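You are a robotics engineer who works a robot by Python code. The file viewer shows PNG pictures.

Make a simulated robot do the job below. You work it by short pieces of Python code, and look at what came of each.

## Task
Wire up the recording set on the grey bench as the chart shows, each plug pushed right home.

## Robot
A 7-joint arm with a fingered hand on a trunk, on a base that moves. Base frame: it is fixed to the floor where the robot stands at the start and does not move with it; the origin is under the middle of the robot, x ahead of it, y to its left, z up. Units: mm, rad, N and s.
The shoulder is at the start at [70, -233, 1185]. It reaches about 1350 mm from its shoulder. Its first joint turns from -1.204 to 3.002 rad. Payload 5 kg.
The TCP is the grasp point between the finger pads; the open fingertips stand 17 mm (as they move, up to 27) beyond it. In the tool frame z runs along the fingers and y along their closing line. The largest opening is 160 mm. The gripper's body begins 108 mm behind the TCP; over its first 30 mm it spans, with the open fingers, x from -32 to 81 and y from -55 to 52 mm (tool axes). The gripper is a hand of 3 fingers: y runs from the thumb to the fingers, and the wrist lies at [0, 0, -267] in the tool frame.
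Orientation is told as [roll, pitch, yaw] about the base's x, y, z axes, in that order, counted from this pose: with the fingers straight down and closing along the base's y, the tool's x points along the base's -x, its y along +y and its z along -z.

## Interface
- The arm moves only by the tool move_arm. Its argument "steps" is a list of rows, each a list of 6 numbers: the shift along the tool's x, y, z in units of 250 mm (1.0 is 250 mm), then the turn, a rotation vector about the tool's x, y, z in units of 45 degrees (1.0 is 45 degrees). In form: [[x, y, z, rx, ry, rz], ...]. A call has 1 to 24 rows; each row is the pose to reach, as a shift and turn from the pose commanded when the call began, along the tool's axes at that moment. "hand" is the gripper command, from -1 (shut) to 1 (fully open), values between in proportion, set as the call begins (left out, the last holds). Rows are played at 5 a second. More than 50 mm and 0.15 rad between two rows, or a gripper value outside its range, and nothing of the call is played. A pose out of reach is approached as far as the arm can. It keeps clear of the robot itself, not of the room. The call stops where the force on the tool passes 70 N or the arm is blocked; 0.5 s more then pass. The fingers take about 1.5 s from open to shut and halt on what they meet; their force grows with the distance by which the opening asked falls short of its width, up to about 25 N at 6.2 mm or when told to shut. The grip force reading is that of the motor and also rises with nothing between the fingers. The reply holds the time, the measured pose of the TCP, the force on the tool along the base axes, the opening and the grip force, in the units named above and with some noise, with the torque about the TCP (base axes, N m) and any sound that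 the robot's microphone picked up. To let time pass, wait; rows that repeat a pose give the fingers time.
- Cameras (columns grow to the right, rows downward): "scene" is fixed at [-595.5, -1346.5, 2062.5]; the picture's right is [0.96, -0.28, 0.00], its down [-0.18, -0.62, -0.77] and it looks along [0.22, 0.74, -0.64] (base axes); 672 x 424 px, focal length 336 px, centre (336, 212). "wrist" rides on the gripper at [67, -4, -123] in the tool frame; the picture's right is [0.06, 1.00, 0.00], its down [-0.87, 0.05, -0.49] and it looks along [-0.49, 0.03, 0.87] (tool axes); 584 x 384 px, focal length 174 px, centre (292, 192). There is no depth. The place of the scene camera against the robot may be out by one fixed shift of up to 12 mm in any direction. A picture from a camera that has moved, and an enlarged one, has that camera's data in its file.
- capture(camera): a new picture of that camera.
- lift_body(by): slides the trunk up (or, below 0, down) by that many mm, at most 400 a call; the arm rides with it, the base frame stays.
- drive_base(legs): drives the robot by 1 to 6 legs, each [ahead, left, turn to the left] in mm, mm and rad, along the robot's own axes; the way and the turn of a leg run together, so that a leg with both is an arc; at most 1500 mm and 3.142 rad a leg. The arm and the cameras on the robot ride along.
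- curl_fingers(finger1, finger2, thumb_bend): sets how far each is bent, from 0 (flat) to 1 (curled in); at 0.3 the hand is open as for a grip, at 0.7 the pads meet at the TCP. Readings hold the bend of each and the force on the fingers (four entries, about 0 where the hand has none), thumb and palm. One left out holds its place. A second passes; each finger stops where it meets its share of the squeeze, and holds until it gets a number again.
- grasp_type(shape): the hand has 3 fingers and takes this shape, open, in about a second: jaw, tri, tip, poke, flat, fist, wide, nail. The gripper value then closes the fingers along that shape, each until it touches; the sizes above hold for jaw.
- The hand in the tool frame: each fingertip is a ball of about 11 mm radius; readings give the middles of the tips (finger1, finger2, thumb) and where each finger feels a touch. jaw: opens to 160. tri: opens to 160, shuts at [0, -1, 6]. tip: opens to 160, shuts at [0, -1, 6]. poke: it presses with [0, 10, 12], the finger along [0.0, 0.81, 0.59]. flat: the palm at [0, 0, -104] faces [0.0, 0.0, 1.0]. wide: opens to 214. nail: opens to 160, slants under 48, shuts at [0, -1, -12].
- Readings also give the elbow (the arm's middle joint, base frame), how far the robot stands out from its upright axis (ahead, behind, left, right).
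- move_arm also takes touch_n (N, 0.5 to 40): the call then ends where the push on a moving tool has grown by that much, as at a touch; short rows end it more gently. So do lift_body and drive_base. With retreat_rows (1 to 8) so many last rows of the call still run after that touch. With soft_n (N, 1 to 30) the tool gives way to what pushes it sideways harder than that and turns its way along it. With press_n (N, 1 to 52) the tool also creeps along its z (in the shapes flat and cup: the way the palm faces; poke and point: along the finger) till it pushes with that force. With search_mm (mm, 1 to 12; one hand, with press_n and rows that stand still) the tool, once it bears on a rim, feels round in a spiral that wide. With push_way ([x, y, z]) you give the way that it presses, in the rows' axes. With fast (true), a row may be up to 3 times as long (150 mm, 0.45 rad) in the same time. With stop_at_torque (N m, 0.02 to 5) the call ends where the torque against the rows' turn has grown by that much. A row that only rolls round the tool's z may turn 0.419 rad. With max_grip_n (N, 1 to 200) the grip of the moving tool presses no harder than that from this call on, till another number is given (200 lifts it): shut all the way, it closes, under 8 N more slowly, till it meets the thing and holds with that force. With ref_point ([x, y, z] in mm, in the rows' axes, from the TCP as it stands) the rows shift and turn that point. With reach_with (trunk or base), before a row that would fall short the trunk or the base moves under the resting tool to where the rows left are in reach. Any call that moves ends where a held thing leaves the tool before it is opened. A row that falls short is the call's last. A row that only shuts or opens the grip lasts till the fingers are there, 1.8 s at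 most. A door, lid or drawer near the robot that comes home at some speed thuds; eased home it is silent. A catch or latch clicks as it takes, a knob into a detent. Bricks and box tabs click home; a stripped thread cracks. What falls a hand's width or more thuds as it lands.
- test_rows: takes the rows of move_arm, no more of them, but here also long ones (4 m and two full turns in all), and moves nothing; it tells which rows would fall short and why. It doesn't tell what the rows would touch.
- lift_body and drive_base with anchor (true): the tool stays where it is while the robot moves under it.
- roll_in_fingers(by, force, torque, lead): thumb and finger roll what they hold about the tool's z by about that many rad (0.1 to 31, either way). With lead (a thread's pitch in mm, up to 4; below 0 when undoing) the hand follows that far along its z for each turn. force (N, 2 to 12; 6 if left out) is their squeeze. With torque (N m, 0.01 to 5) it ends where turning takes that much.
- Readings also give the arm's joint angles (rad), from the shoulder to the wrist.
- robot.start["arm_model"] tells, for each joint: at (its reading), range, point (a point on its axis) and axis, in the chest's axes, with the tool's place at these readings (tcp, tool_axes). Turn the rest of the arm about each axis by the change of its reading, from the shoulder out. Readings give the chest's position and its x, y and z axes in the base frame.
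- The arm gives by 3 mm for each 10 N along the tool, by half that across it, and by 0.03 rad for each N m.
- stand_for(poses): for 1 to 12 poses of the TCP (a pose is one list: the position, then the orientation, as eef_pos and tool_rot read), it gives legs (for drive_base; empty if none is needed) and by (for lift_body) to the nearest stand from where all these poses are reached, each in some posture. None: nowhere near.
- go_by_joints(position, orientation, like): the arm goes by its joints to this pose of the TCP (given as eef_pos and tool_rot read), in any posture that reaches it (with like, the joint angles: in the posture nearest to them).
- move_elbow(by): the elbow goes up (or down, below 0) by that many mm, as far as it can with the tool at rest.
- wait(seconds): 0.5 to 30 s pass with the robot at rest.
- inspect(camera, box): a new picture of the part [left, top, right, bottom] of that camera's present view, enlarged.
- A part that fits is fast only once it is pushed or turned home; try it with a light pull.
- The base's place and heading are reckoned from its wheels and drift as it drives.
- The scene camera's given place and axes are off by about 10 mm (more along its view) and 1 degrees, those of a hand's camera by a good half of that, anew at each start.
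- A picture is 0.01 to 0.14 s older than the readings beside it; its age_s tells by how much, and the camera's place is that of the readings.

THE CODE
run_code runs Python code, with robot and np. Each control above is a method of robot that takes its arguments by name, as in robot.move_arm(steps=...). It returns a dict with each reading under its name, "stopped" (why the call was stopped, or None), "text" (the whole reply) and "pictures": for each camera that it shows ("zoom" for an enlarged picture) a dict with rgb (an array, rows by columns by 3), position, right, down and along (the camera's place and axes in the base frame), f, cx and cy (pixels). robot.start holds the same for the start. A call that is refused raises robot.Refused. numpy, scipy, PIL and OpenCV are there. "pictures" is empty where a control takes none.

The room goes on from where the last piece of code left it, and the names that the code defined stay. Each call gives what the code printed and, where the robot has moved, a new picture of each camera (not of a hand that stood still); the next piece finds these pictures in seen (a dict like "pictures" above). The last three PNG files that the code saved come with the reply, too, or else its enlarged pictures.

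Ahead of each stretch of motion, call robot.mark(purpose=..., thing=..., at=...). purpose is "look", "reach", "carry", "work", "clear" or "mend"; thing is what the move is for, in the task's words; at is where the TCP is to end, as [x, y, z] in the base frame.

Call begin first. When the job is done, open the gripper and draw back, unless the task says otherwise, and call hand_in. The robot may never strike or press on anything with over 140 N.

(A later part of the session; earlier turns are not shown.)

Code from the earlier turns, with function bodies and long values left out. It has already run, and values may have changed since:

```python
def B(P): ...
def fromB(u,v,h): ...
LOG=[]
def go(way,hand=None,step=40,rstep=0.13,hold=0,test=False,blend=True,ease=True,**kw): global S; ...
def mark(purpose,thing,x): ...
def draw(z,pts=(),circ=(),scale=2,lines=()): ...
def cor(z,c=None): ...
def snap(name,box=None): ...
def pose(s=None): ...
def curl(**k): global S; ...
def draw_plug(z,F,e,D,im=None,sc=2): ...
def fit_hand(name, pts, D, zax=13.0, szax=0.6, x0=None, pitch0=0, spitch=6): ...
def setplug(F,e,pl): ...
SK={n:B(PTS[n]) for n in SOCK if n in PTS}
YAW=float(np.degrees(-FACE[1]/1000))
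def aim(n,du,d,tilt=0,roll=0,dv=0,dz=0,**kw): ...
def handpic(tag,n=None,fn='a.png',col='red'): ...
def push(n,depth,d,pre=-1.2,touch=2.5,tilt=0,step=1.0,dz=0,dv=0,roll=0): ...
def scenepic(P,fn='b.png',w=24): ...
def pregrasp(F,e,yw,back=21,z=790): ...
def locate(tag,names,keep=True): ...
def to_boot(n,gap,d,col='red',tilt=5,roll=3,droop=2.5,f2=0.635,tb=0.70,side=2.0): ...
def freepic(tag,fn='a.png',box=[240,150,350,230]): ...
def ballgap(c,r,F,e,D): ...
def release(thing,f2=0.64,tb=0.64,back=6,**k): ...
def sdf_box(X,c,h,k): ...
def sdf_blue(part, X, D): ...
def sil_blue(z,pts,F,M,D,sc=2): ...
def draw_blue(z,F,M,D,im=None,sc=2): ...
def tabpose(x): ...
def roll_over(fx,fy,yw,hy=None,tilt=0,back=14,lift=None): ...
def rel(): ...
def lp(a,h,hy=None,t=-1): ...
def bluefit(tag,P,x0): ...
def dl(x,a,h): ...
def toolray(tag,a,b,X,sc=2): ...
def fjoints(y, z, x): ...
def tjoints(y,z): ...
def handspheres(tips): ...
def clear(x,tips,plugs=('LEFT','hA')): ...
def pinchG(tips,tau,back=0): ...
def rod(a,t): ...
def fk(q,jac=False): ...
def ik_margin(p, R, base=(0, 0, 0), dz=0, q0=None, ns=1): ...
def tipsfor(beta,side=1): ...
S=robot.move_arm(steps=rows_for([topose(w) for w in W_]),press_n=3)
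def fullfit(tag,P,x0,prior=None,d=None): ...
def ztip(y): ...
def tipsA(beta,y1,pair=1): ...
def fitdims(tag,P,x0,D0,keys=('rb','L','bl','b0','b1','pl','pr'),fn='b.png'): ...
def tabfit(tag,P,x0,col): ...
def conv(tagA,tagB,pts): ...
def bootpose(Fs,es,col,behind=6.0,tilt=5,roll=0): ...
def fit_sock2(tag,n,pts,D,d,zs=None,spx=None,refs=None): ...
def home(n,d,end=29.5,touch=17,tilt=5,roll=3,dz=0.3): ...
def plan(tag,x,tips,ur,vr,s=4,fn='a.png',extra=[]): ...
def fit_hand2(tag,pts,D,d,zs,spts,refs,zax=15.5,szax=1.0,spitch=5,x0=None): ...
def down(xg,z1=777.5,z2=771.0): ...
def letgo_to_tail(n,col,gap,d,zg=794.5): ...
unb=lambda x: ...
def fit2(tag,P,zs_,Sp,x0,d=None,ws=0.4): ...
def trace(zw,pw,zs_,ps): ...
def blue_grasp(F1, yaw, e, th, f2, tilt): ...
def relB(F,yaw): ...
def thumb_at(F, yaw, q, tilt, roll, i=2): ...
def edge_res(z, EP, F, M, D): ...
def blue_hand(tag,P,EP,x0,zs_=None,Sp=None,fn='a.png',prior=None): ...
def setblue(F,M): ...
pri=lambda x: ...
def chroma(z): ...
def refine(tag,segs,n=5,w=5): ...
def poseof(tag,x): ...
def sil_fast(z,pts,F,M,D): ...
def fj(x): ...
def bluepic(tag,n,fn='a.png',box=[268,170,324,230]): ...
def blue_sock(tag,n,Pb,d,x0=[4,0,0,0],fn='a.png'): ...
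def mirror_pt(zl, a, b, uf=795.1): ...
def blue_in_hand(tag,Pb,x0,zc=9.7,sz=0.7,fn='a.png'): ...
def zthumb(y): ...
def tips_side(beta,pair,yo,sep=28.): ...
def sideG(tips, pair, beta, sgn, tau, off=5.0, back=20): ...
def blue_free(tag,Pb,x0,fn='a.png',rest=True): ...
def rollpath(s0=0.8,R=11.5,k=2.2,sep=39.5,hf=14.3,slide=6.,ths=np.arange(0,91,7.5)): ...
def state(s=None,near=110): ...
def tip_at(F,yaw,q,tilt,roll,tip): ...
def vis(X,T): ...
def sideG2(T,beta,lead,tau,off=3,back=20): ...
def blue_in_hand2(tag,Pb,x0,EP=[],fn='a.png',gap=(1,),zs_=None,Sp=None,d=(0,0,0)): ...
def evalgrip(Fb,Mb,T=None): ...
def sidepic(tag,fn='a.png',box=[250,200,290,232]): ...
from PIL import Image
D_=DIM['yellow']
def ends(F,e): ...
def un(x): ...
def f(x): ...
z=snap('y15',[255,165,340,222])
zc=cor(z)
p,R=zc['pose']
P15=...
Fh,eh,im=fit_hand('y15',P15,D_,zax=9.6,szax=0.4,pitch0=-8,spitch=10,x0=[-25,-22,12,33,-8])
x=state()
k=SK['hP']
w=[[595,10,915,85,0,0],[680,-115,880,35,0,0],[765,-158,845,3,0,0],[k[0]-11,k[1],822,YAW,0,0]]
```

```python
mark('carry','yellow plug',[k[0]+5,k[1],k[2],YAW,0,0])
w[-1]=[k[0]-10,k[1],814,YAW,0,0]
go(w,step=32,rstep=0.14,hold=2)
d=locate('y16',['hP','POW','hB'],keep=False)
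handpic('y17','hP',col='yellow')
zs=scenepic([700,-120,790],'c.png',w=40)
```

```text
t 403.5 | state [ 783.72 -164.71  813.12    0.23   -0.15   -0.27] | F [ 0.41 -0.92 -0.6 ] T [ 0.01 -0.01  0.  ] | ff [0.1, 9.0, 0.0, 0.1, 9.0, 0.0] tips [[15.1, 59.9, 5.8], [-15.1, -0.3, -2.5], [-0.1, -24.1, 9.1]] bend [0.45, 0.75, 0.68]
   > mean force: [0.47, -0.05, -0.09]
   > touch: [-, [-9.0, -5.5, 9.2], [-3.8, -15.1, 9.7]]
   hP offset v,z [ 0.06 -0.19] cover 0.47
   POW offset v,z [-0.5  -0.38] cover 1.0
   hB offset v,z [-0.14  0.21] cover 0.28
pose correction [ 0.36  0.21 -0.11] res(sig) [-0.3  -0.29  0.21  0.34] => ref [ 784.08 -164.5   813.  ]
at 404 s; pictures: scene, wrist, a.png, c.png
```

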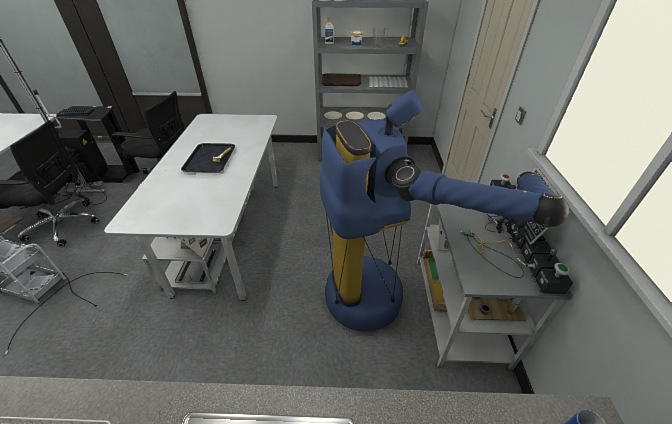

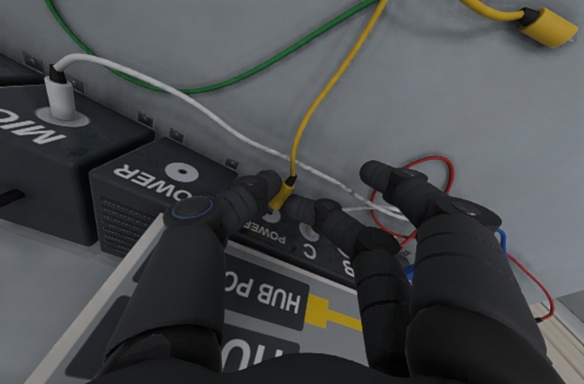

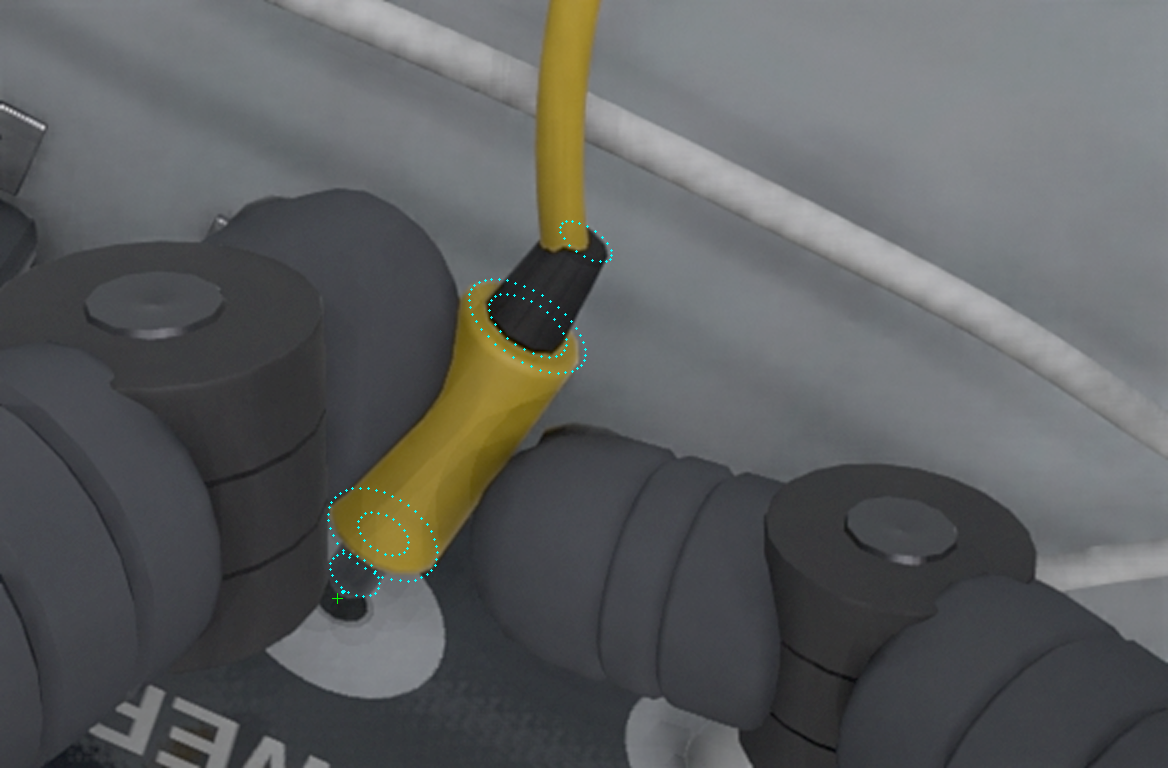

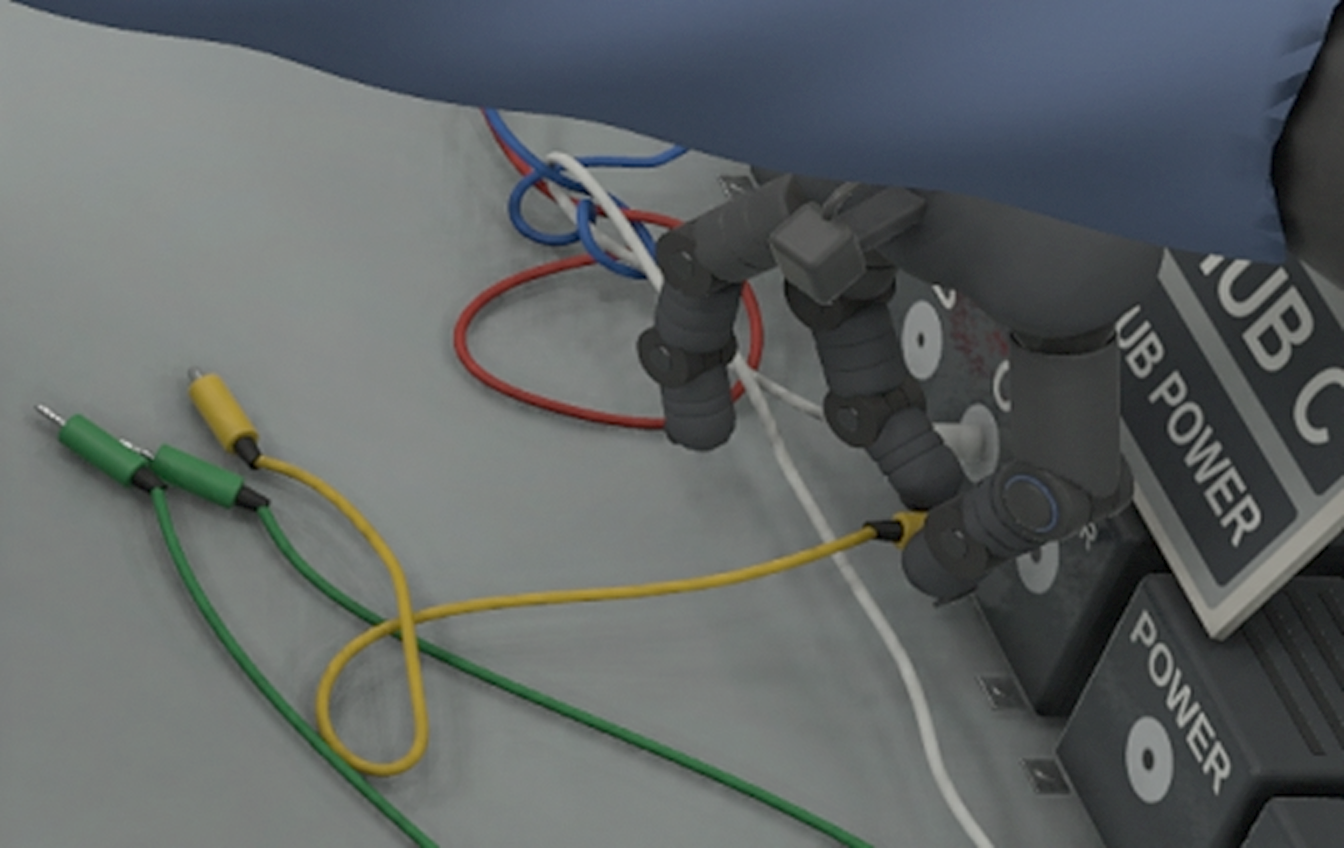

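```python
z=snap('y18',[255,165,340,222]);zc=cor(z);p,R=zc['pose'];Image.fromarray(draw_plug(zc,p+R@Fh,R@eh,D_)).save('b.png')
```

```text
at 404 s; pictures: b.png
```

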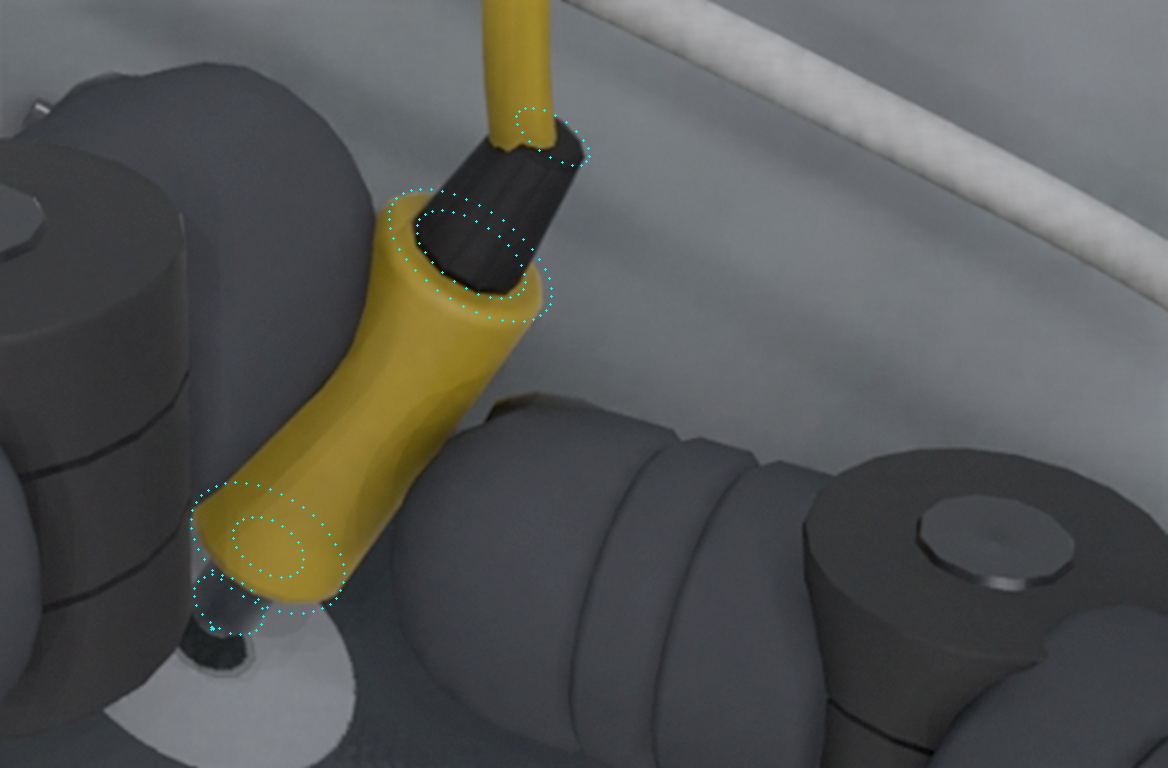

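```python
P18={'body':[(381,220),(398,202),(422,194),(542,288),(539,318),(495,380),(440,460),(385,533),(338,592),(305,603),(265,594),(212,552),(194,517)],'boot':[(584,157),(560,215),(527,272),(458,180),(487,143)],'pin':[(203,570),(268,603)]}
Fh,eh,im=fit_hand('y18',P18,D_,zax=9.6,szax=0.4,pitch0=-8,spitch=10,x0=[-25,-22,12,33,-8])
setplug(Fh,eh,9.0);print(state())
aim('hP',-3.5,d,step=4,hold=2)
d=locate('y19',['hP','POW'],keep=False)
z=snap('y20',[255,165,340,222]);zc=cor(z);p,R=zc['pose'];Image.fromarray(draw_plug(zc,p+R@Fh,R@eh,D_,im=draw(zc,pts=[fromB(*(SK['hP']-d))]))).save('a.png')
zs=scenepic([780,-161,800],'b.png',w=12)
```

```text
front [-24.12 -18.97  12.62] skew,pitch [27.03 -8.99] sd [0.21 0.09 0.29 0.24 0.74] tip [-32.04 -23.01  14.03] res [-0.04 -0.02  0.11 -0.1  -0.02  0.06  0.28  0.23  0.14  0.03 -0.12 -0.12
  0.2  -0.06  0.05 -0.18 -0.13  0.13 -0.01 -0.3 ]
finger2 behind front 18.68169696172602 thumb 19.38374959358161 axis dist [np.float64(17.598626245555188), np.float64(15.491164786337537)]
G tip [-32.04 -23.01  14.03] skew 27.02717332443055 pitch -8.994145413860737
[ 783.76 -164.62  812.09    0.52   -2.18   -0.31]
t 405.3 | state [ 794.21 -162.7   802.3     0.21   -0.03   -0.27] | F [ 0.16 -0.79  0.3 ] T [-0.01 -0.01  0.  ] | ff [0.0, 8.9, 0.0, 0.0, 9.1, 0.1] tips [[15.1, 59.9, 5.8], [-15.1, -0.3, -2.5], [-0.1, -24.1, 9.1]] bend [0.45, 0.75, 0.68]
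   > mean force: [-0.19, -0.17, -0.02]
   > touch: [-, [-9.5, -5.5, 9.3], [-4.4, -14.1, 10.5]]
   hP offset v,z [ 0.14 -0.05] cover 0.5
   POW offset v,z [-0.33  0.11] cover 1.0
pose correction [ 0.25  0.14 -0.32] res(sig) [-0.48 -0.03  0.35  0.03] => ref [ 794.46 -162.56  801.98]
at 405 s; pictures: scene, wrist, a.png, b.png
```

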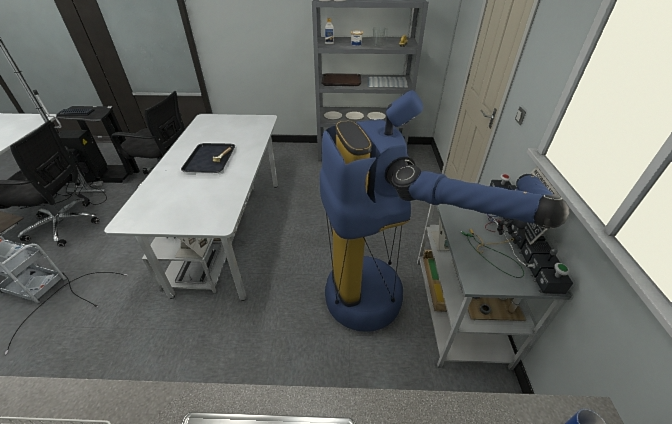

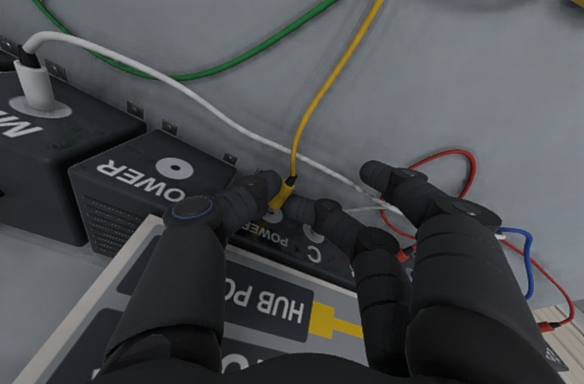

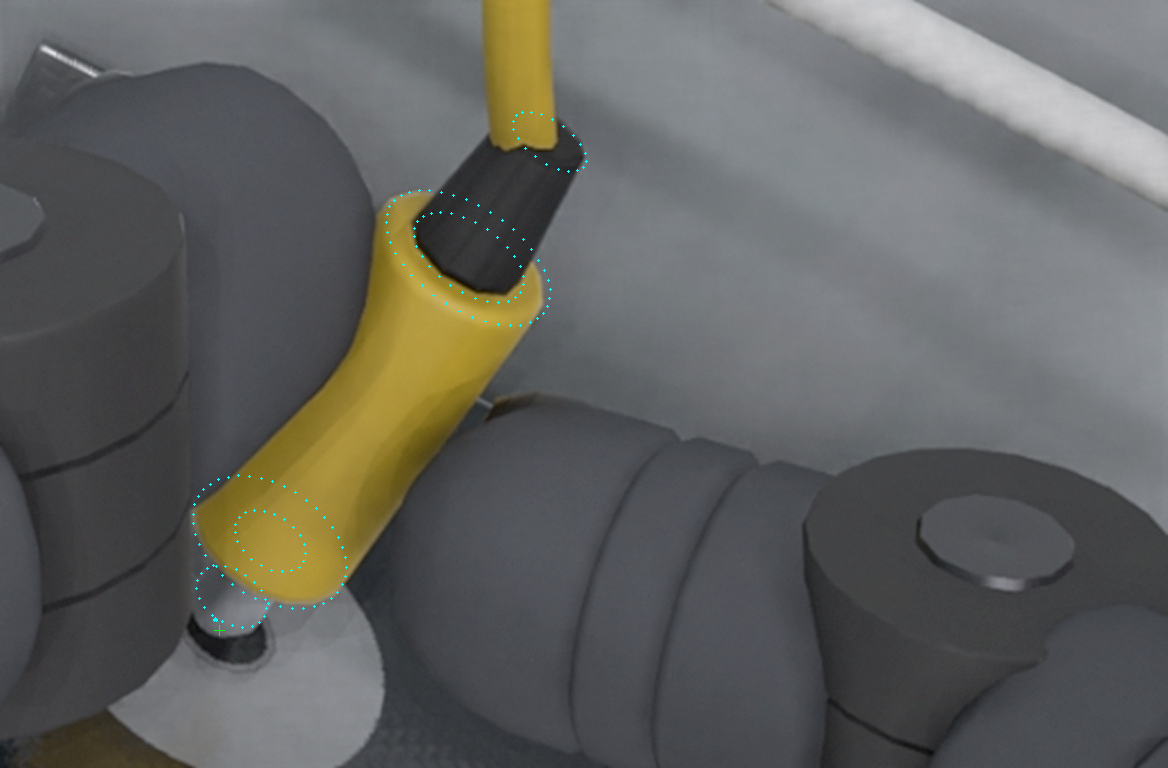

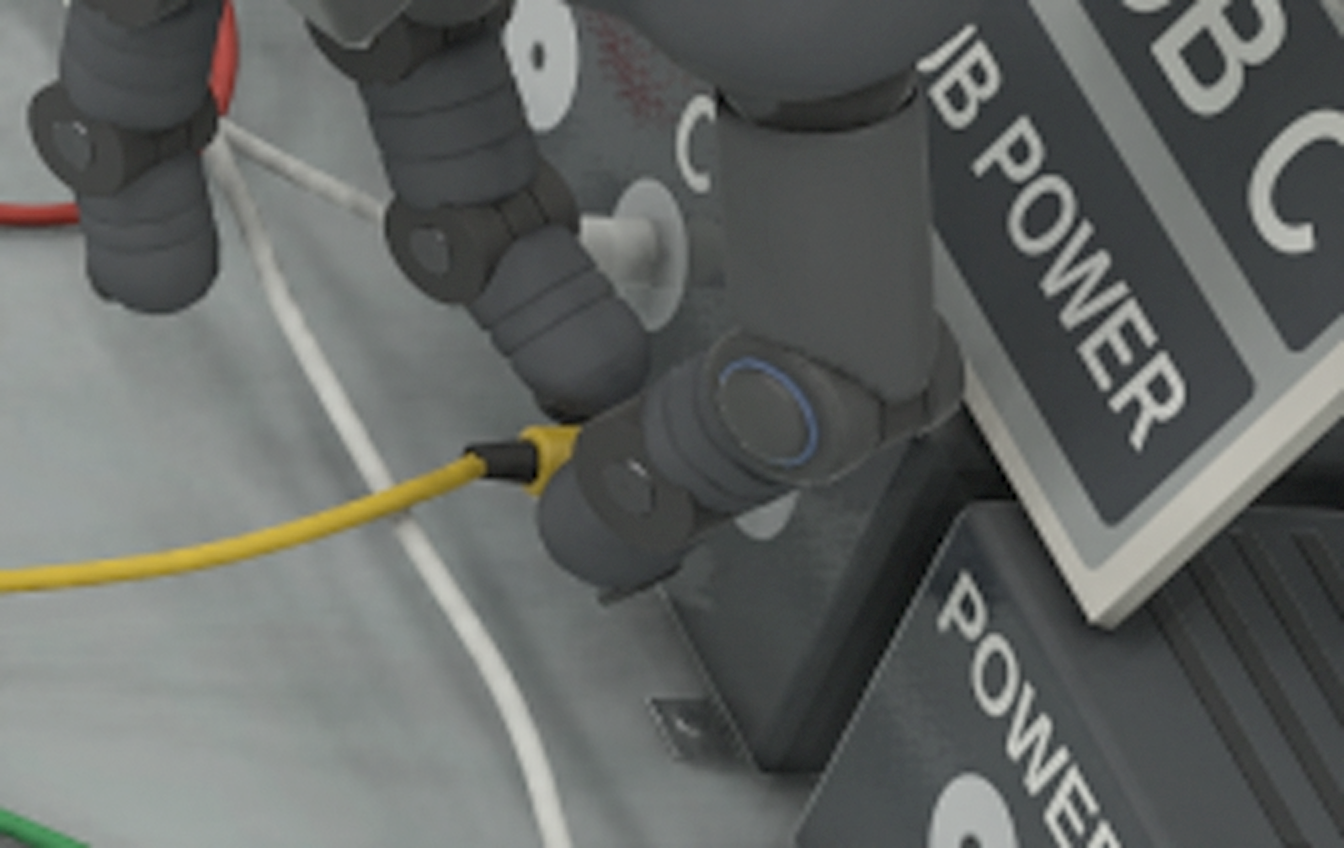

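```python
mark('work','yellow plug',[k[0]+9,k[1],k[2],YAW,0,0])
push('hP',6.5,d,pre=-1,touch=4,step=1,dz=0.0,dv=0.2)
z=snap('y21',[255,165,340,222]);zc=cor(z);p,R=zc['pose'];Image.fromarray(draw_plug(zc,p+R@Fh,R@eh,D_,im=draw(zc,pts=[fromB(*(SK['hP']-d))]))).save('a.png')
```

```text
t 407.5 | state [ 798.44 -160.97  802.86    0.09   -0.08    0.45] | F [-0.63 -0.63 -0.5 ] T [-0.02  0.03 -0.03] | ff [0.0, 9.6, 0.0, 0.0, 10.4, 0.0] tips [[15.1, 59.9, 5.8], [-14.9, 0.5, -2.6], [-0.1, -24.1, 9.1]] bend [0.45, 0.75, 0.68]
   > touch: [-, [-9.5, -5.3, 7.9], [-4.4, -15.9, 10.1]]
   > stopped in row 9: the force on the tool changed by as much as was asked; the commanded pose now lies on the row's line, as far along as the tool got
at 408 s; pictures: scene, wrist, a.png
```

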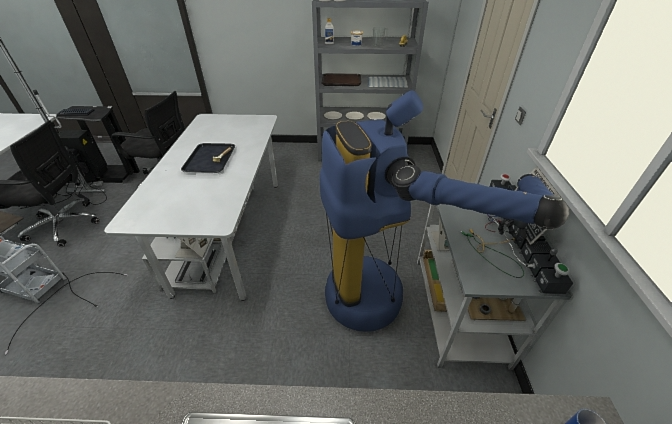

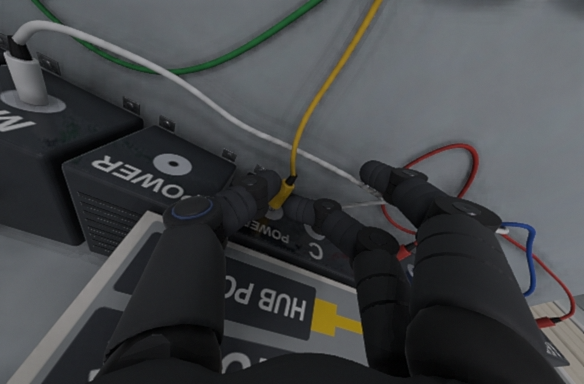

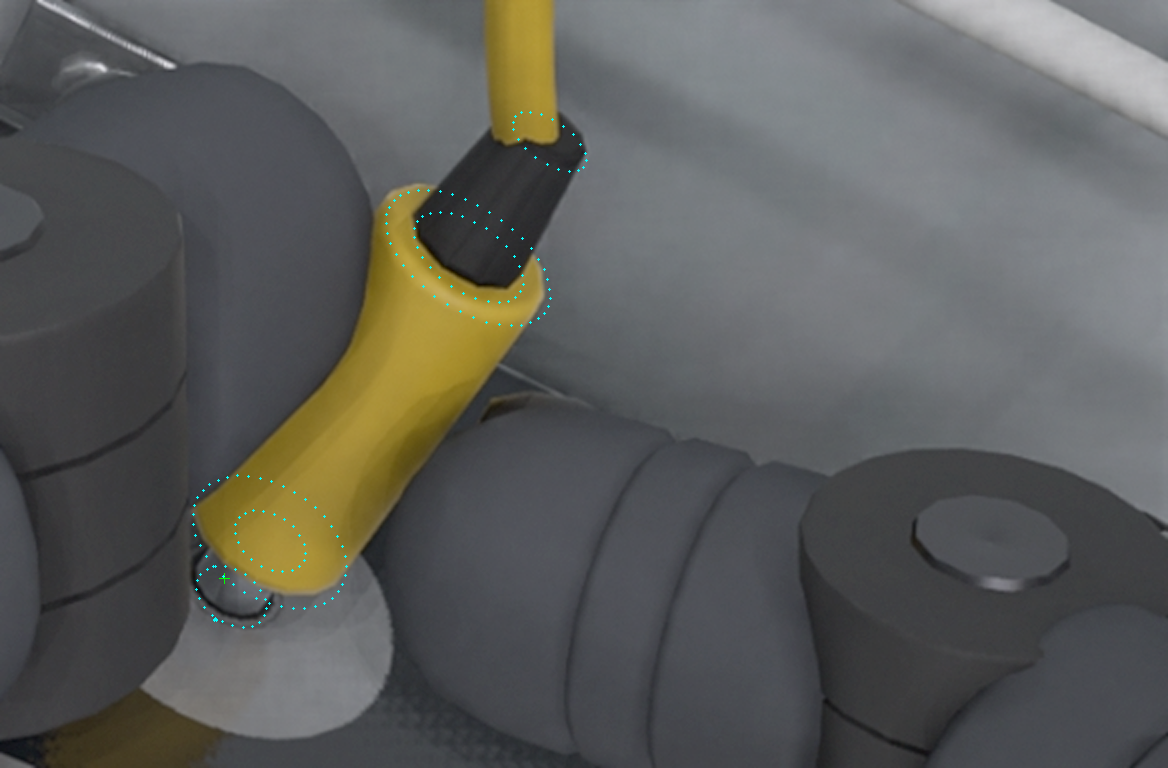

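```python
go([[k[0]+3.5-d[0],k[1]-d[1],k[2]-d[2]-0.6,YAW,0,0],[k[0]+8.5-d[0],k[1]-d[1],k[2]-d[2]-0.6,YAW,0.5,0]],step=1,ease=False,blend=False,touch_n=7.5)
d=locate('y22',['hP','POW'],keep=False)
z=snap('y23',[255,165,340,222]);zc=cor(z);p,R=zc['pose'];Image.fromarray(draw_plug(zc,p+R@Fh,R@eh,D_,im=draw(zc,pts=[fromB(*(SK['hP']-d))]))).save('a.png')
```

```text
t 409.6 | state [ 800.29 -161.64  799.26    0.33    0.14   -0.05] | F [-2.47 -0.82  0.4 ] T [-0.02 -0.01 -0.03] | ff [0.1, 9.6, 0.0, 0.1, 10.2, 0.1] tips [[15.1, 59.9, 5.8], [-14.9, 0.5, -2.6], [-0.1, -24.1, 9.1]] bend [0.45, 0.75, 0.68]
   > touch: [-, [-9.5, -6.1, 8.2], [-4.4, -14.7, 9.6]]
   > stopped in row 8: the force on the tool changed by as much as was asked; the commanded pose now lies on the row's line, as far along as the tool got
   hP offset v,z [ 0.54 -0.91] cover 0.39
   POW offset v,z [-0.01 -1.14] cover 1.0
pose correction [ 0.53 -0.32  0.42] res(sig) [-0.14 -0.19 -0.16  0.34] => ref [ 800.82 -161.96  799.67]
at 410 s; pictures: scene, wrist, a.png
```

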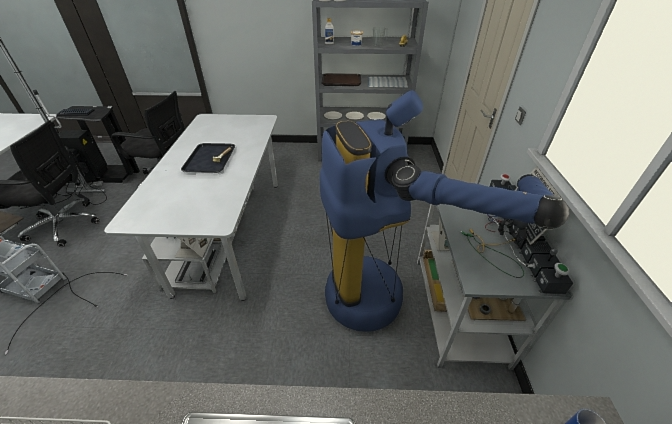

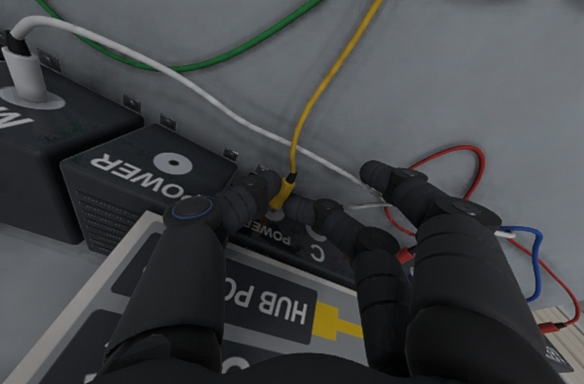

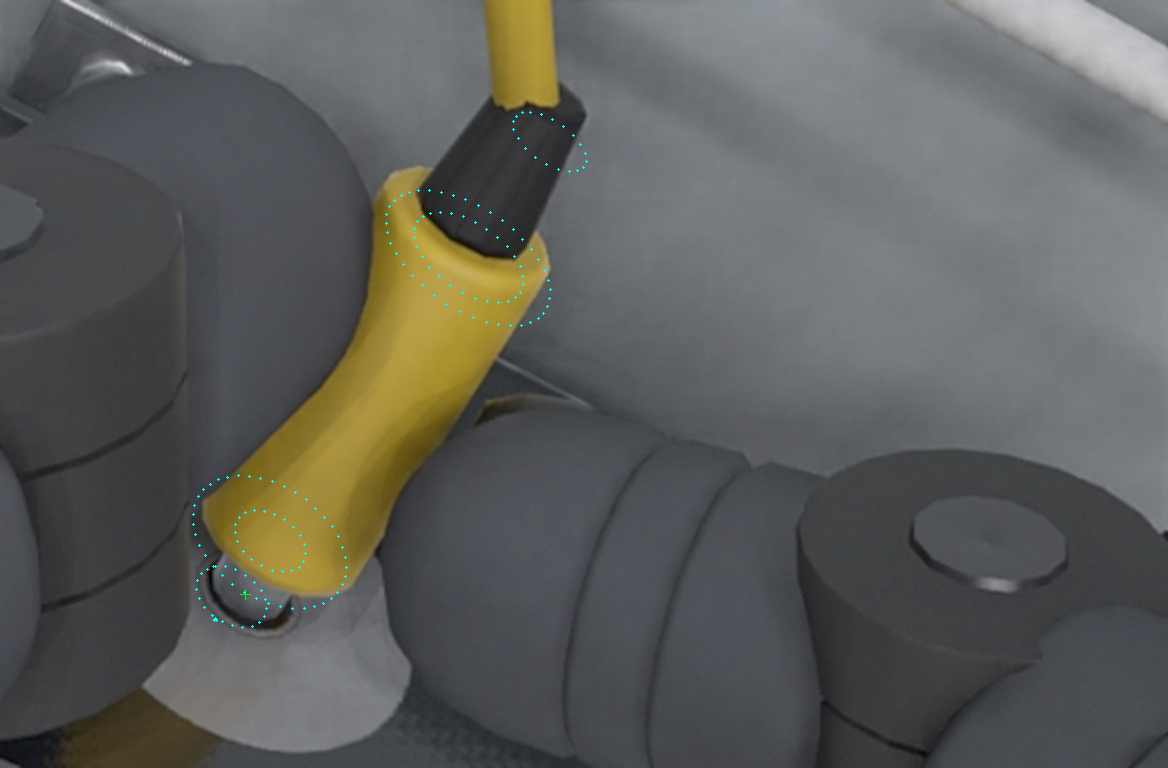

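```python
P23={'body':[(378,195),(393,173),(420,166),(548,258),(547,285),(500,358),(445,445),(385,535),(352,585),(320,597),(278,588),(222,548),(202,505)],'boot':[(585,115),(562,178),(532,240),(462,140),(490,103)]}
Fs,es,im=fit_sock2('y23','hP',P23,D_,d);Image.fromarray(im).save('a.png')
Fs2,es2,im=fit_sock2('y21','hP',{'body':[(380,205),(395,188),(422,184),(542,278),(540,305),(495,372),(440,450),(385,528),(340,582),(305,595),(265,586),(212,545),(196,512)],'boot':[(585,148),(560,208),(527,265),(460,172),(489,135)]},D_,np.array([0.25,0.14,-0.32]))
Fh2,eh2,im=fit_hand('y23',P23,D_,zax=9.6,szax=0.6,pitch0=-6,spitch=10,x0=[-25,-22,12,33,-8])
for L_ in LOG:
    if 258<L_['t']<362: print(L_['t'],B(np.array(L_['wrist_force'])).round(1),B(np.array(L_['eef_pos'])).round(1),(L_['stopped'] or '')[:40],'snap' if 'snap' in L_['text'] else '')
```

```text
gap,yaw,pitch [5.8  1.9  4.78] res [ 0.8  1.5  1.1 -0.4  0.9  0.9  1.3  0.5  1.   0.8 -0.2 -0.1  1.7 -0.4
  0.7 -0.4 -0.5  0.2  0.5]
gap,yaw,pitch [ 6.22 -1.33 -0.97] res [ 1.7  2.7  1.5  0.2 -0.2  1.4  3.5  5.7  5.   3.4  1.  -0.6 -1.  -0.2
 -0.3 -1.1 -0.7  1.5 -0.1]
front [-22.53 -18.09  10.59] skew,pitch [25.14 -4.32] sd [0.26 0.1  0.37 0.28 0.94] tip [-30.66 -21.9   11.27] res [ 0.09  0.18  0.11 -0.12  0.11  0.1   0.15  0.03  0.09  0.05 -0.1  -0.07
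  0.22 -0.11  0.09 -0.08 -0.11 -0.  ]
finger2 behind front 15.75746547819534 thumb 17.81742397196639 axis dist [np.float64(18.153081474206413), np.float64(14.971130299798203)]
259.1 [-0.1 -0.6  1.5] [ 617.5 -118.5  785.7]  
260.3 [ 0.3 -1.3  1.3] [ 617.5 -118.6  786.2]  
261.7 [0.6 0.7 0.4] [ 617.5 -118.5  785.9]  
263.6 [ 0.6 -0.2 -1.1] [ 617.1 -120.7  814.7]  
266.0 [ 0.4  0.8 -1.6] [ 617.  -120.6  814.7]  
269.1 [-0.2 -1.2 -0.1] [658.6 -66.2 865.8]  
271.8 [-0.9 -0.8  0.1] [746.5  35.5 814.9]  
278.0 [ 0.1 -0.8 -0.4] [754.6  34.2 812.1]  
280.1 [-1.5 -2.6  1.3] [759.5  33.8 811.3] stopped in row 8: the force on the tool  
281.6 [-3.1 -0.5  0.8] [760.1  34.1 811.2] stopped in row 5: the force on the tool  
283.9 [-7.9  1.3  2.5] [761.4  35.5 812.4] stopped in row 8: the force on the tool  
285.1 [-1.7 -0.5  0.5] [760.3  36.7 811. ]  
286.4 [-3.1 -0.8 -0.5] [760.5  37.1 810.8]  
288.5 [-4.5 -4.5  1.1] [764.2  35.9 810.6] stopped in row 7: the force on the tool  
289.7 [-0.4 -0.  -0.2] [752.6  37.  810.9]  
292.4 [-0.4 -0.3  0.3] [690.4 149.  841.9]  
296.8 [-0.7  0.2  0.3] [752.5  31.6 810.1]  
298.8 [-1.   0.2  0.7] [756.3  32.1 810.6]  
300.9 [-1.8  0.4  0.7] [761.5  31.1 811. ] stopped in row 7: the force on the tool  
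302.8 [-12.4  -2.3   2.8] [768.6  31.8 811.4]  snap
303.3 [-6.8 -2.6  1.3] [768.2  31.8 811.4]  
304.6 [ 0.1 -2.2 -0.5] [769.7  32.2 810. ]  
306.4 [-0.4  0.1 -1. ] [757.3  27.6 841.8]  
309.8 [-0.6  0.1 -0.5] [663.5 -47.5 871.9]  
312.8 [ 0.2  0.5 -0.3] [ 594.8 -103.5  820.6]  
313.7 [ 0.3 -0.   0.3] [ 594.9 -103.4  820.8]  
315.1 [ 0.2  0.4 -1.1] [626.7 -79.  794.1]  
317.6 [-0.1 -0.7  0.7] [626.  -78.2 788. ] stopped in row 9: the force on the tool  
320.2 [ 0.1  0.  -0.1] [608.3 -73.9 784.5]  
321.9 [-0.  -0.2 -1. ] [609.5 -66.7 789.7]  
323.2 [ 0.2 -0.3 -0.4] [609.6 -66.7 789.4]  
324.6 [-0.1 -0.1  0.4] [615.4 -63.3 780.9]  
325.7 [-1.   0.5  0.7] [615.7 -65.9 779.2]  
327.1 [-0.1 -0.   0.3] [615.7 -65.6 778.8]  
328.6 [-0.7 -0.5 -0.2] [616.6 -65.9 803.8]  
329.6 [ 0.3 -0.  -0.2] [616.5 -66.  803.7]  
330.7 [-0.2  0.   0.1] [616.6 -65.9 803.8]  
331.5 [ 1.1 -0.2  0.7] [616.5 -66.  803.8]  
333.3 [-1.  -0.6  0.9] [625.7 -73.4 778.5]  
334.2 [-0.9 -0.6  1.1] [630.  -68.3 778.7]  
335.5 [-1.4  2.   2.7] [629.4 -69.7 779.2]  
336.3 [-0.2  0.2  0.1] [628.7 -69.5 786.8]  
337.6 [-0.6 -0.5 -0.2] [628.8 -69.6 786.6]  
338.6 [-0.1  0.5 -0.4] [628.9 -69.5 786.6]  
343.2 [-0.5  0.3 -0.8] [584.1  30.2 863.3]  
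347.6 [ 1.1 -1.  -0.3] [711.3 198.5 842.5]  
349.8 [-0.5  0.   0.1] [744.1 178.2 804.3]  
351.1 [ 0.7 -0.6 -0.9] [752.3 177.4 808.1]  
352.9 [-4.  0.  1.] [756.9 177.7 807.7]  
354.5 [-12.7   0.9   1.8] [764.6 176.8 805.4]  
356.2 [-5.   1.  -0.6] [764.  175.6 807.4] stopped in row 5: the force on the tool  snap
357.1 [-15.2  -2.1  -3.4] [765.8 177.5 806.7]  
357.6 [-5.2 -0.8 -0.9] [765.3 177.4 806.6]  
358.9 [ 0.4 -0.5 -1. ] [765.8 176.  807.1]  
360.7 [-0.1 -0.  -0.6] [748.6 152.1 806.9]
at 410 s; pictures: a.png
```

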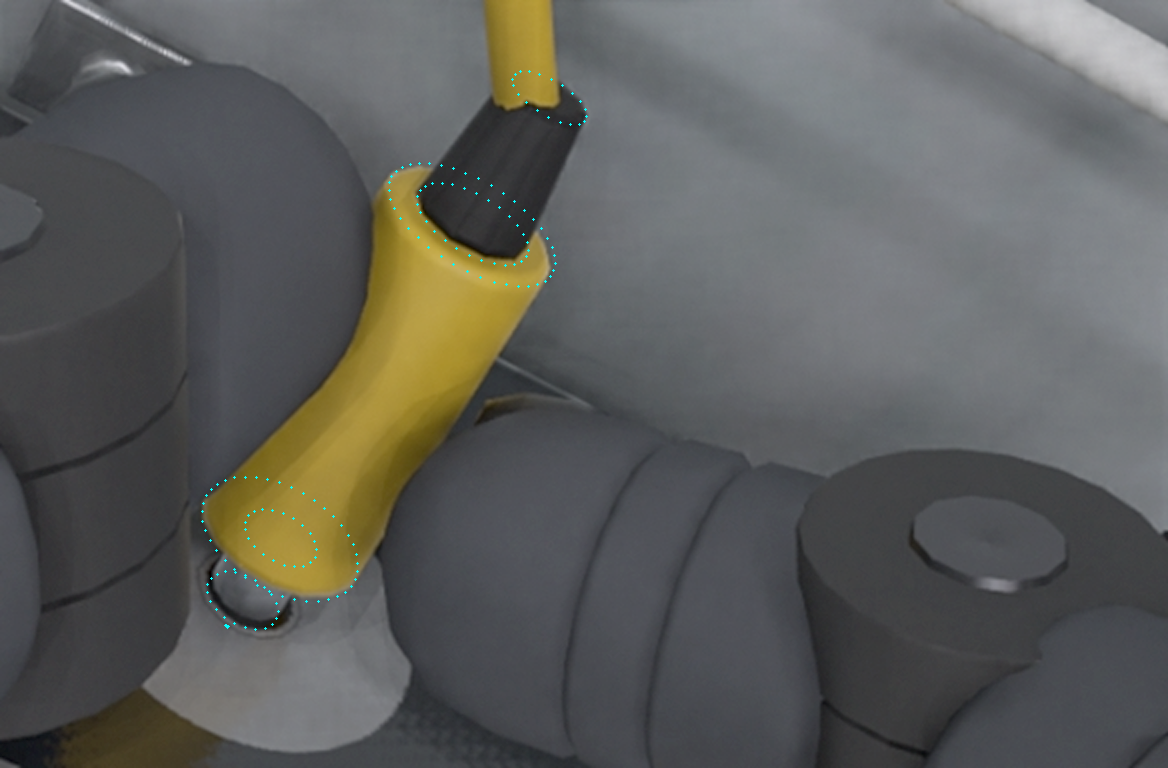

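```python
curl(finger2=0.775,thumb_bend=0.725)
d=locate('y24',['hP','POW'],keep=False)
z=snap('y25',[255,165,340,222]);zc=cor(z);zc['position']=zc['position']+fromB(*d);Image.fromarray(draw_plug(zc,Fs,es,D_)).save('a.png')
```

```text
t 410.9 | state [ 799.76 -161.5   800.01    0.43    0.73    0.04] | F [ 1.33 -0.83 -0.2 ] T [ 0.01  0.01 -0.02] | ff [0.1, 14.6, 0.0, 0.1, 12.9, 0.0] tips [[15.1, 59.9, 5.8], [-15.1, 7.9, 2.4], [0.5, -10.4, 4.1]] bend [0.45, 0.71, 0.7]
   > mean force: [-0.57, -0.94, 0.46]
   > touch: [-, [-10.0, 4.9, 11.0], [-5.3, -3.7, 8.2]]
   hP offset v,z [ 1.38 -1.63] cover 0.39
   POW offset v,z [-0.7  -1.46] cover 0.72
pose correction [ 1.48 -0.3  -0.17] res(sig) [-1.52 -0.26  0.62  0.52] => ref [ 801.25 -161.8   799.84]
at 411 s; pictures: scene, wrist, a.png
```

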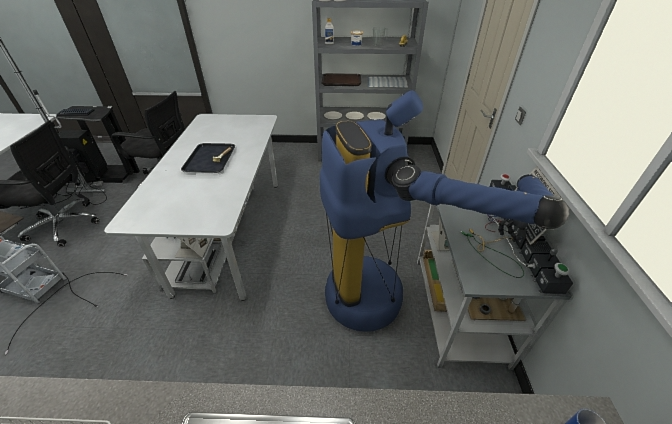

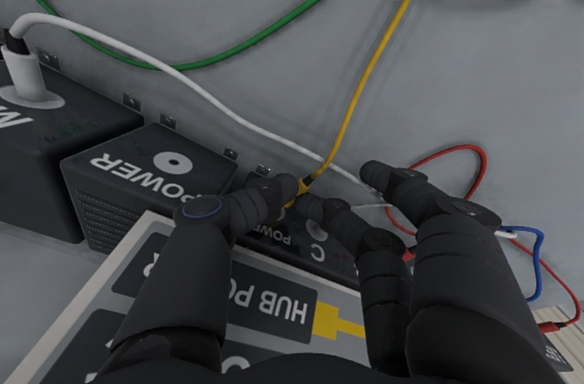

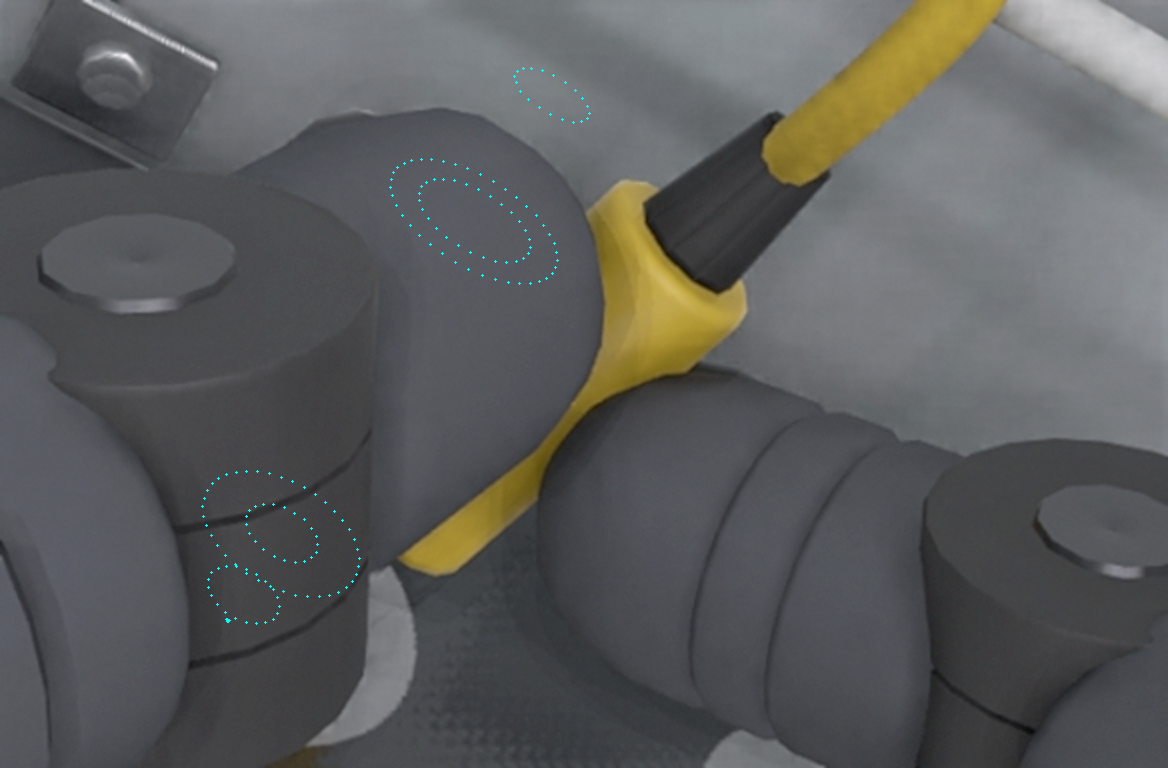

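```python
P25={'body':[(590,208),(615,184),(640,180),(745,292),(743,320),(700,362),(530,503),(490,540),(455,572),(430,574),(402,558)],'boot':[(775,112),(720,148),(660,190),(830,175),(790,228),(742,280)]}
Fh,eh,im=fit_hand('y25',P25,D_,zax=11,szax=1.0,pitch0=-4,spitch=10,x0=[-22,-12,12,38,-4]);Image.fromarray(im).save('a.png')
p,R=pose();print('tip',B(p+R@(Fh+eh*9))+d,'front',B(p+R@Fh)+d,B(R@eh),SK['hP'])
zs=scenepic([780,-161,800],'b.png',w=12)
```

```text
front [-20.34 -10.22  11.83] skew,pitch [38.84 -4.75] sd [0.32 0.15 0.52 0.48 1.08] tip [-27.32 -15.85  12.58] res [ 0.11  0.14  0.02 -0.14 -0.04  0.15 -0.14 -0.02  0.18  0.12 -0.21  0.
  0.09  0.04 -0.01  0.25  0.09]
finger2 behind front 16.17377301264064 thumb 16.706011228747403 axis dist [np.float64(13.53947778959491), np.float64(14.66272151629986)]
tip [ 793.62 -157.62  800.01] front [ 784.83 -155.85  799.27] [ 0.98 -0.2   0.08] [ 795.89 -161.62  801.31]
at 411 s; pictures: a.png, b.png
```

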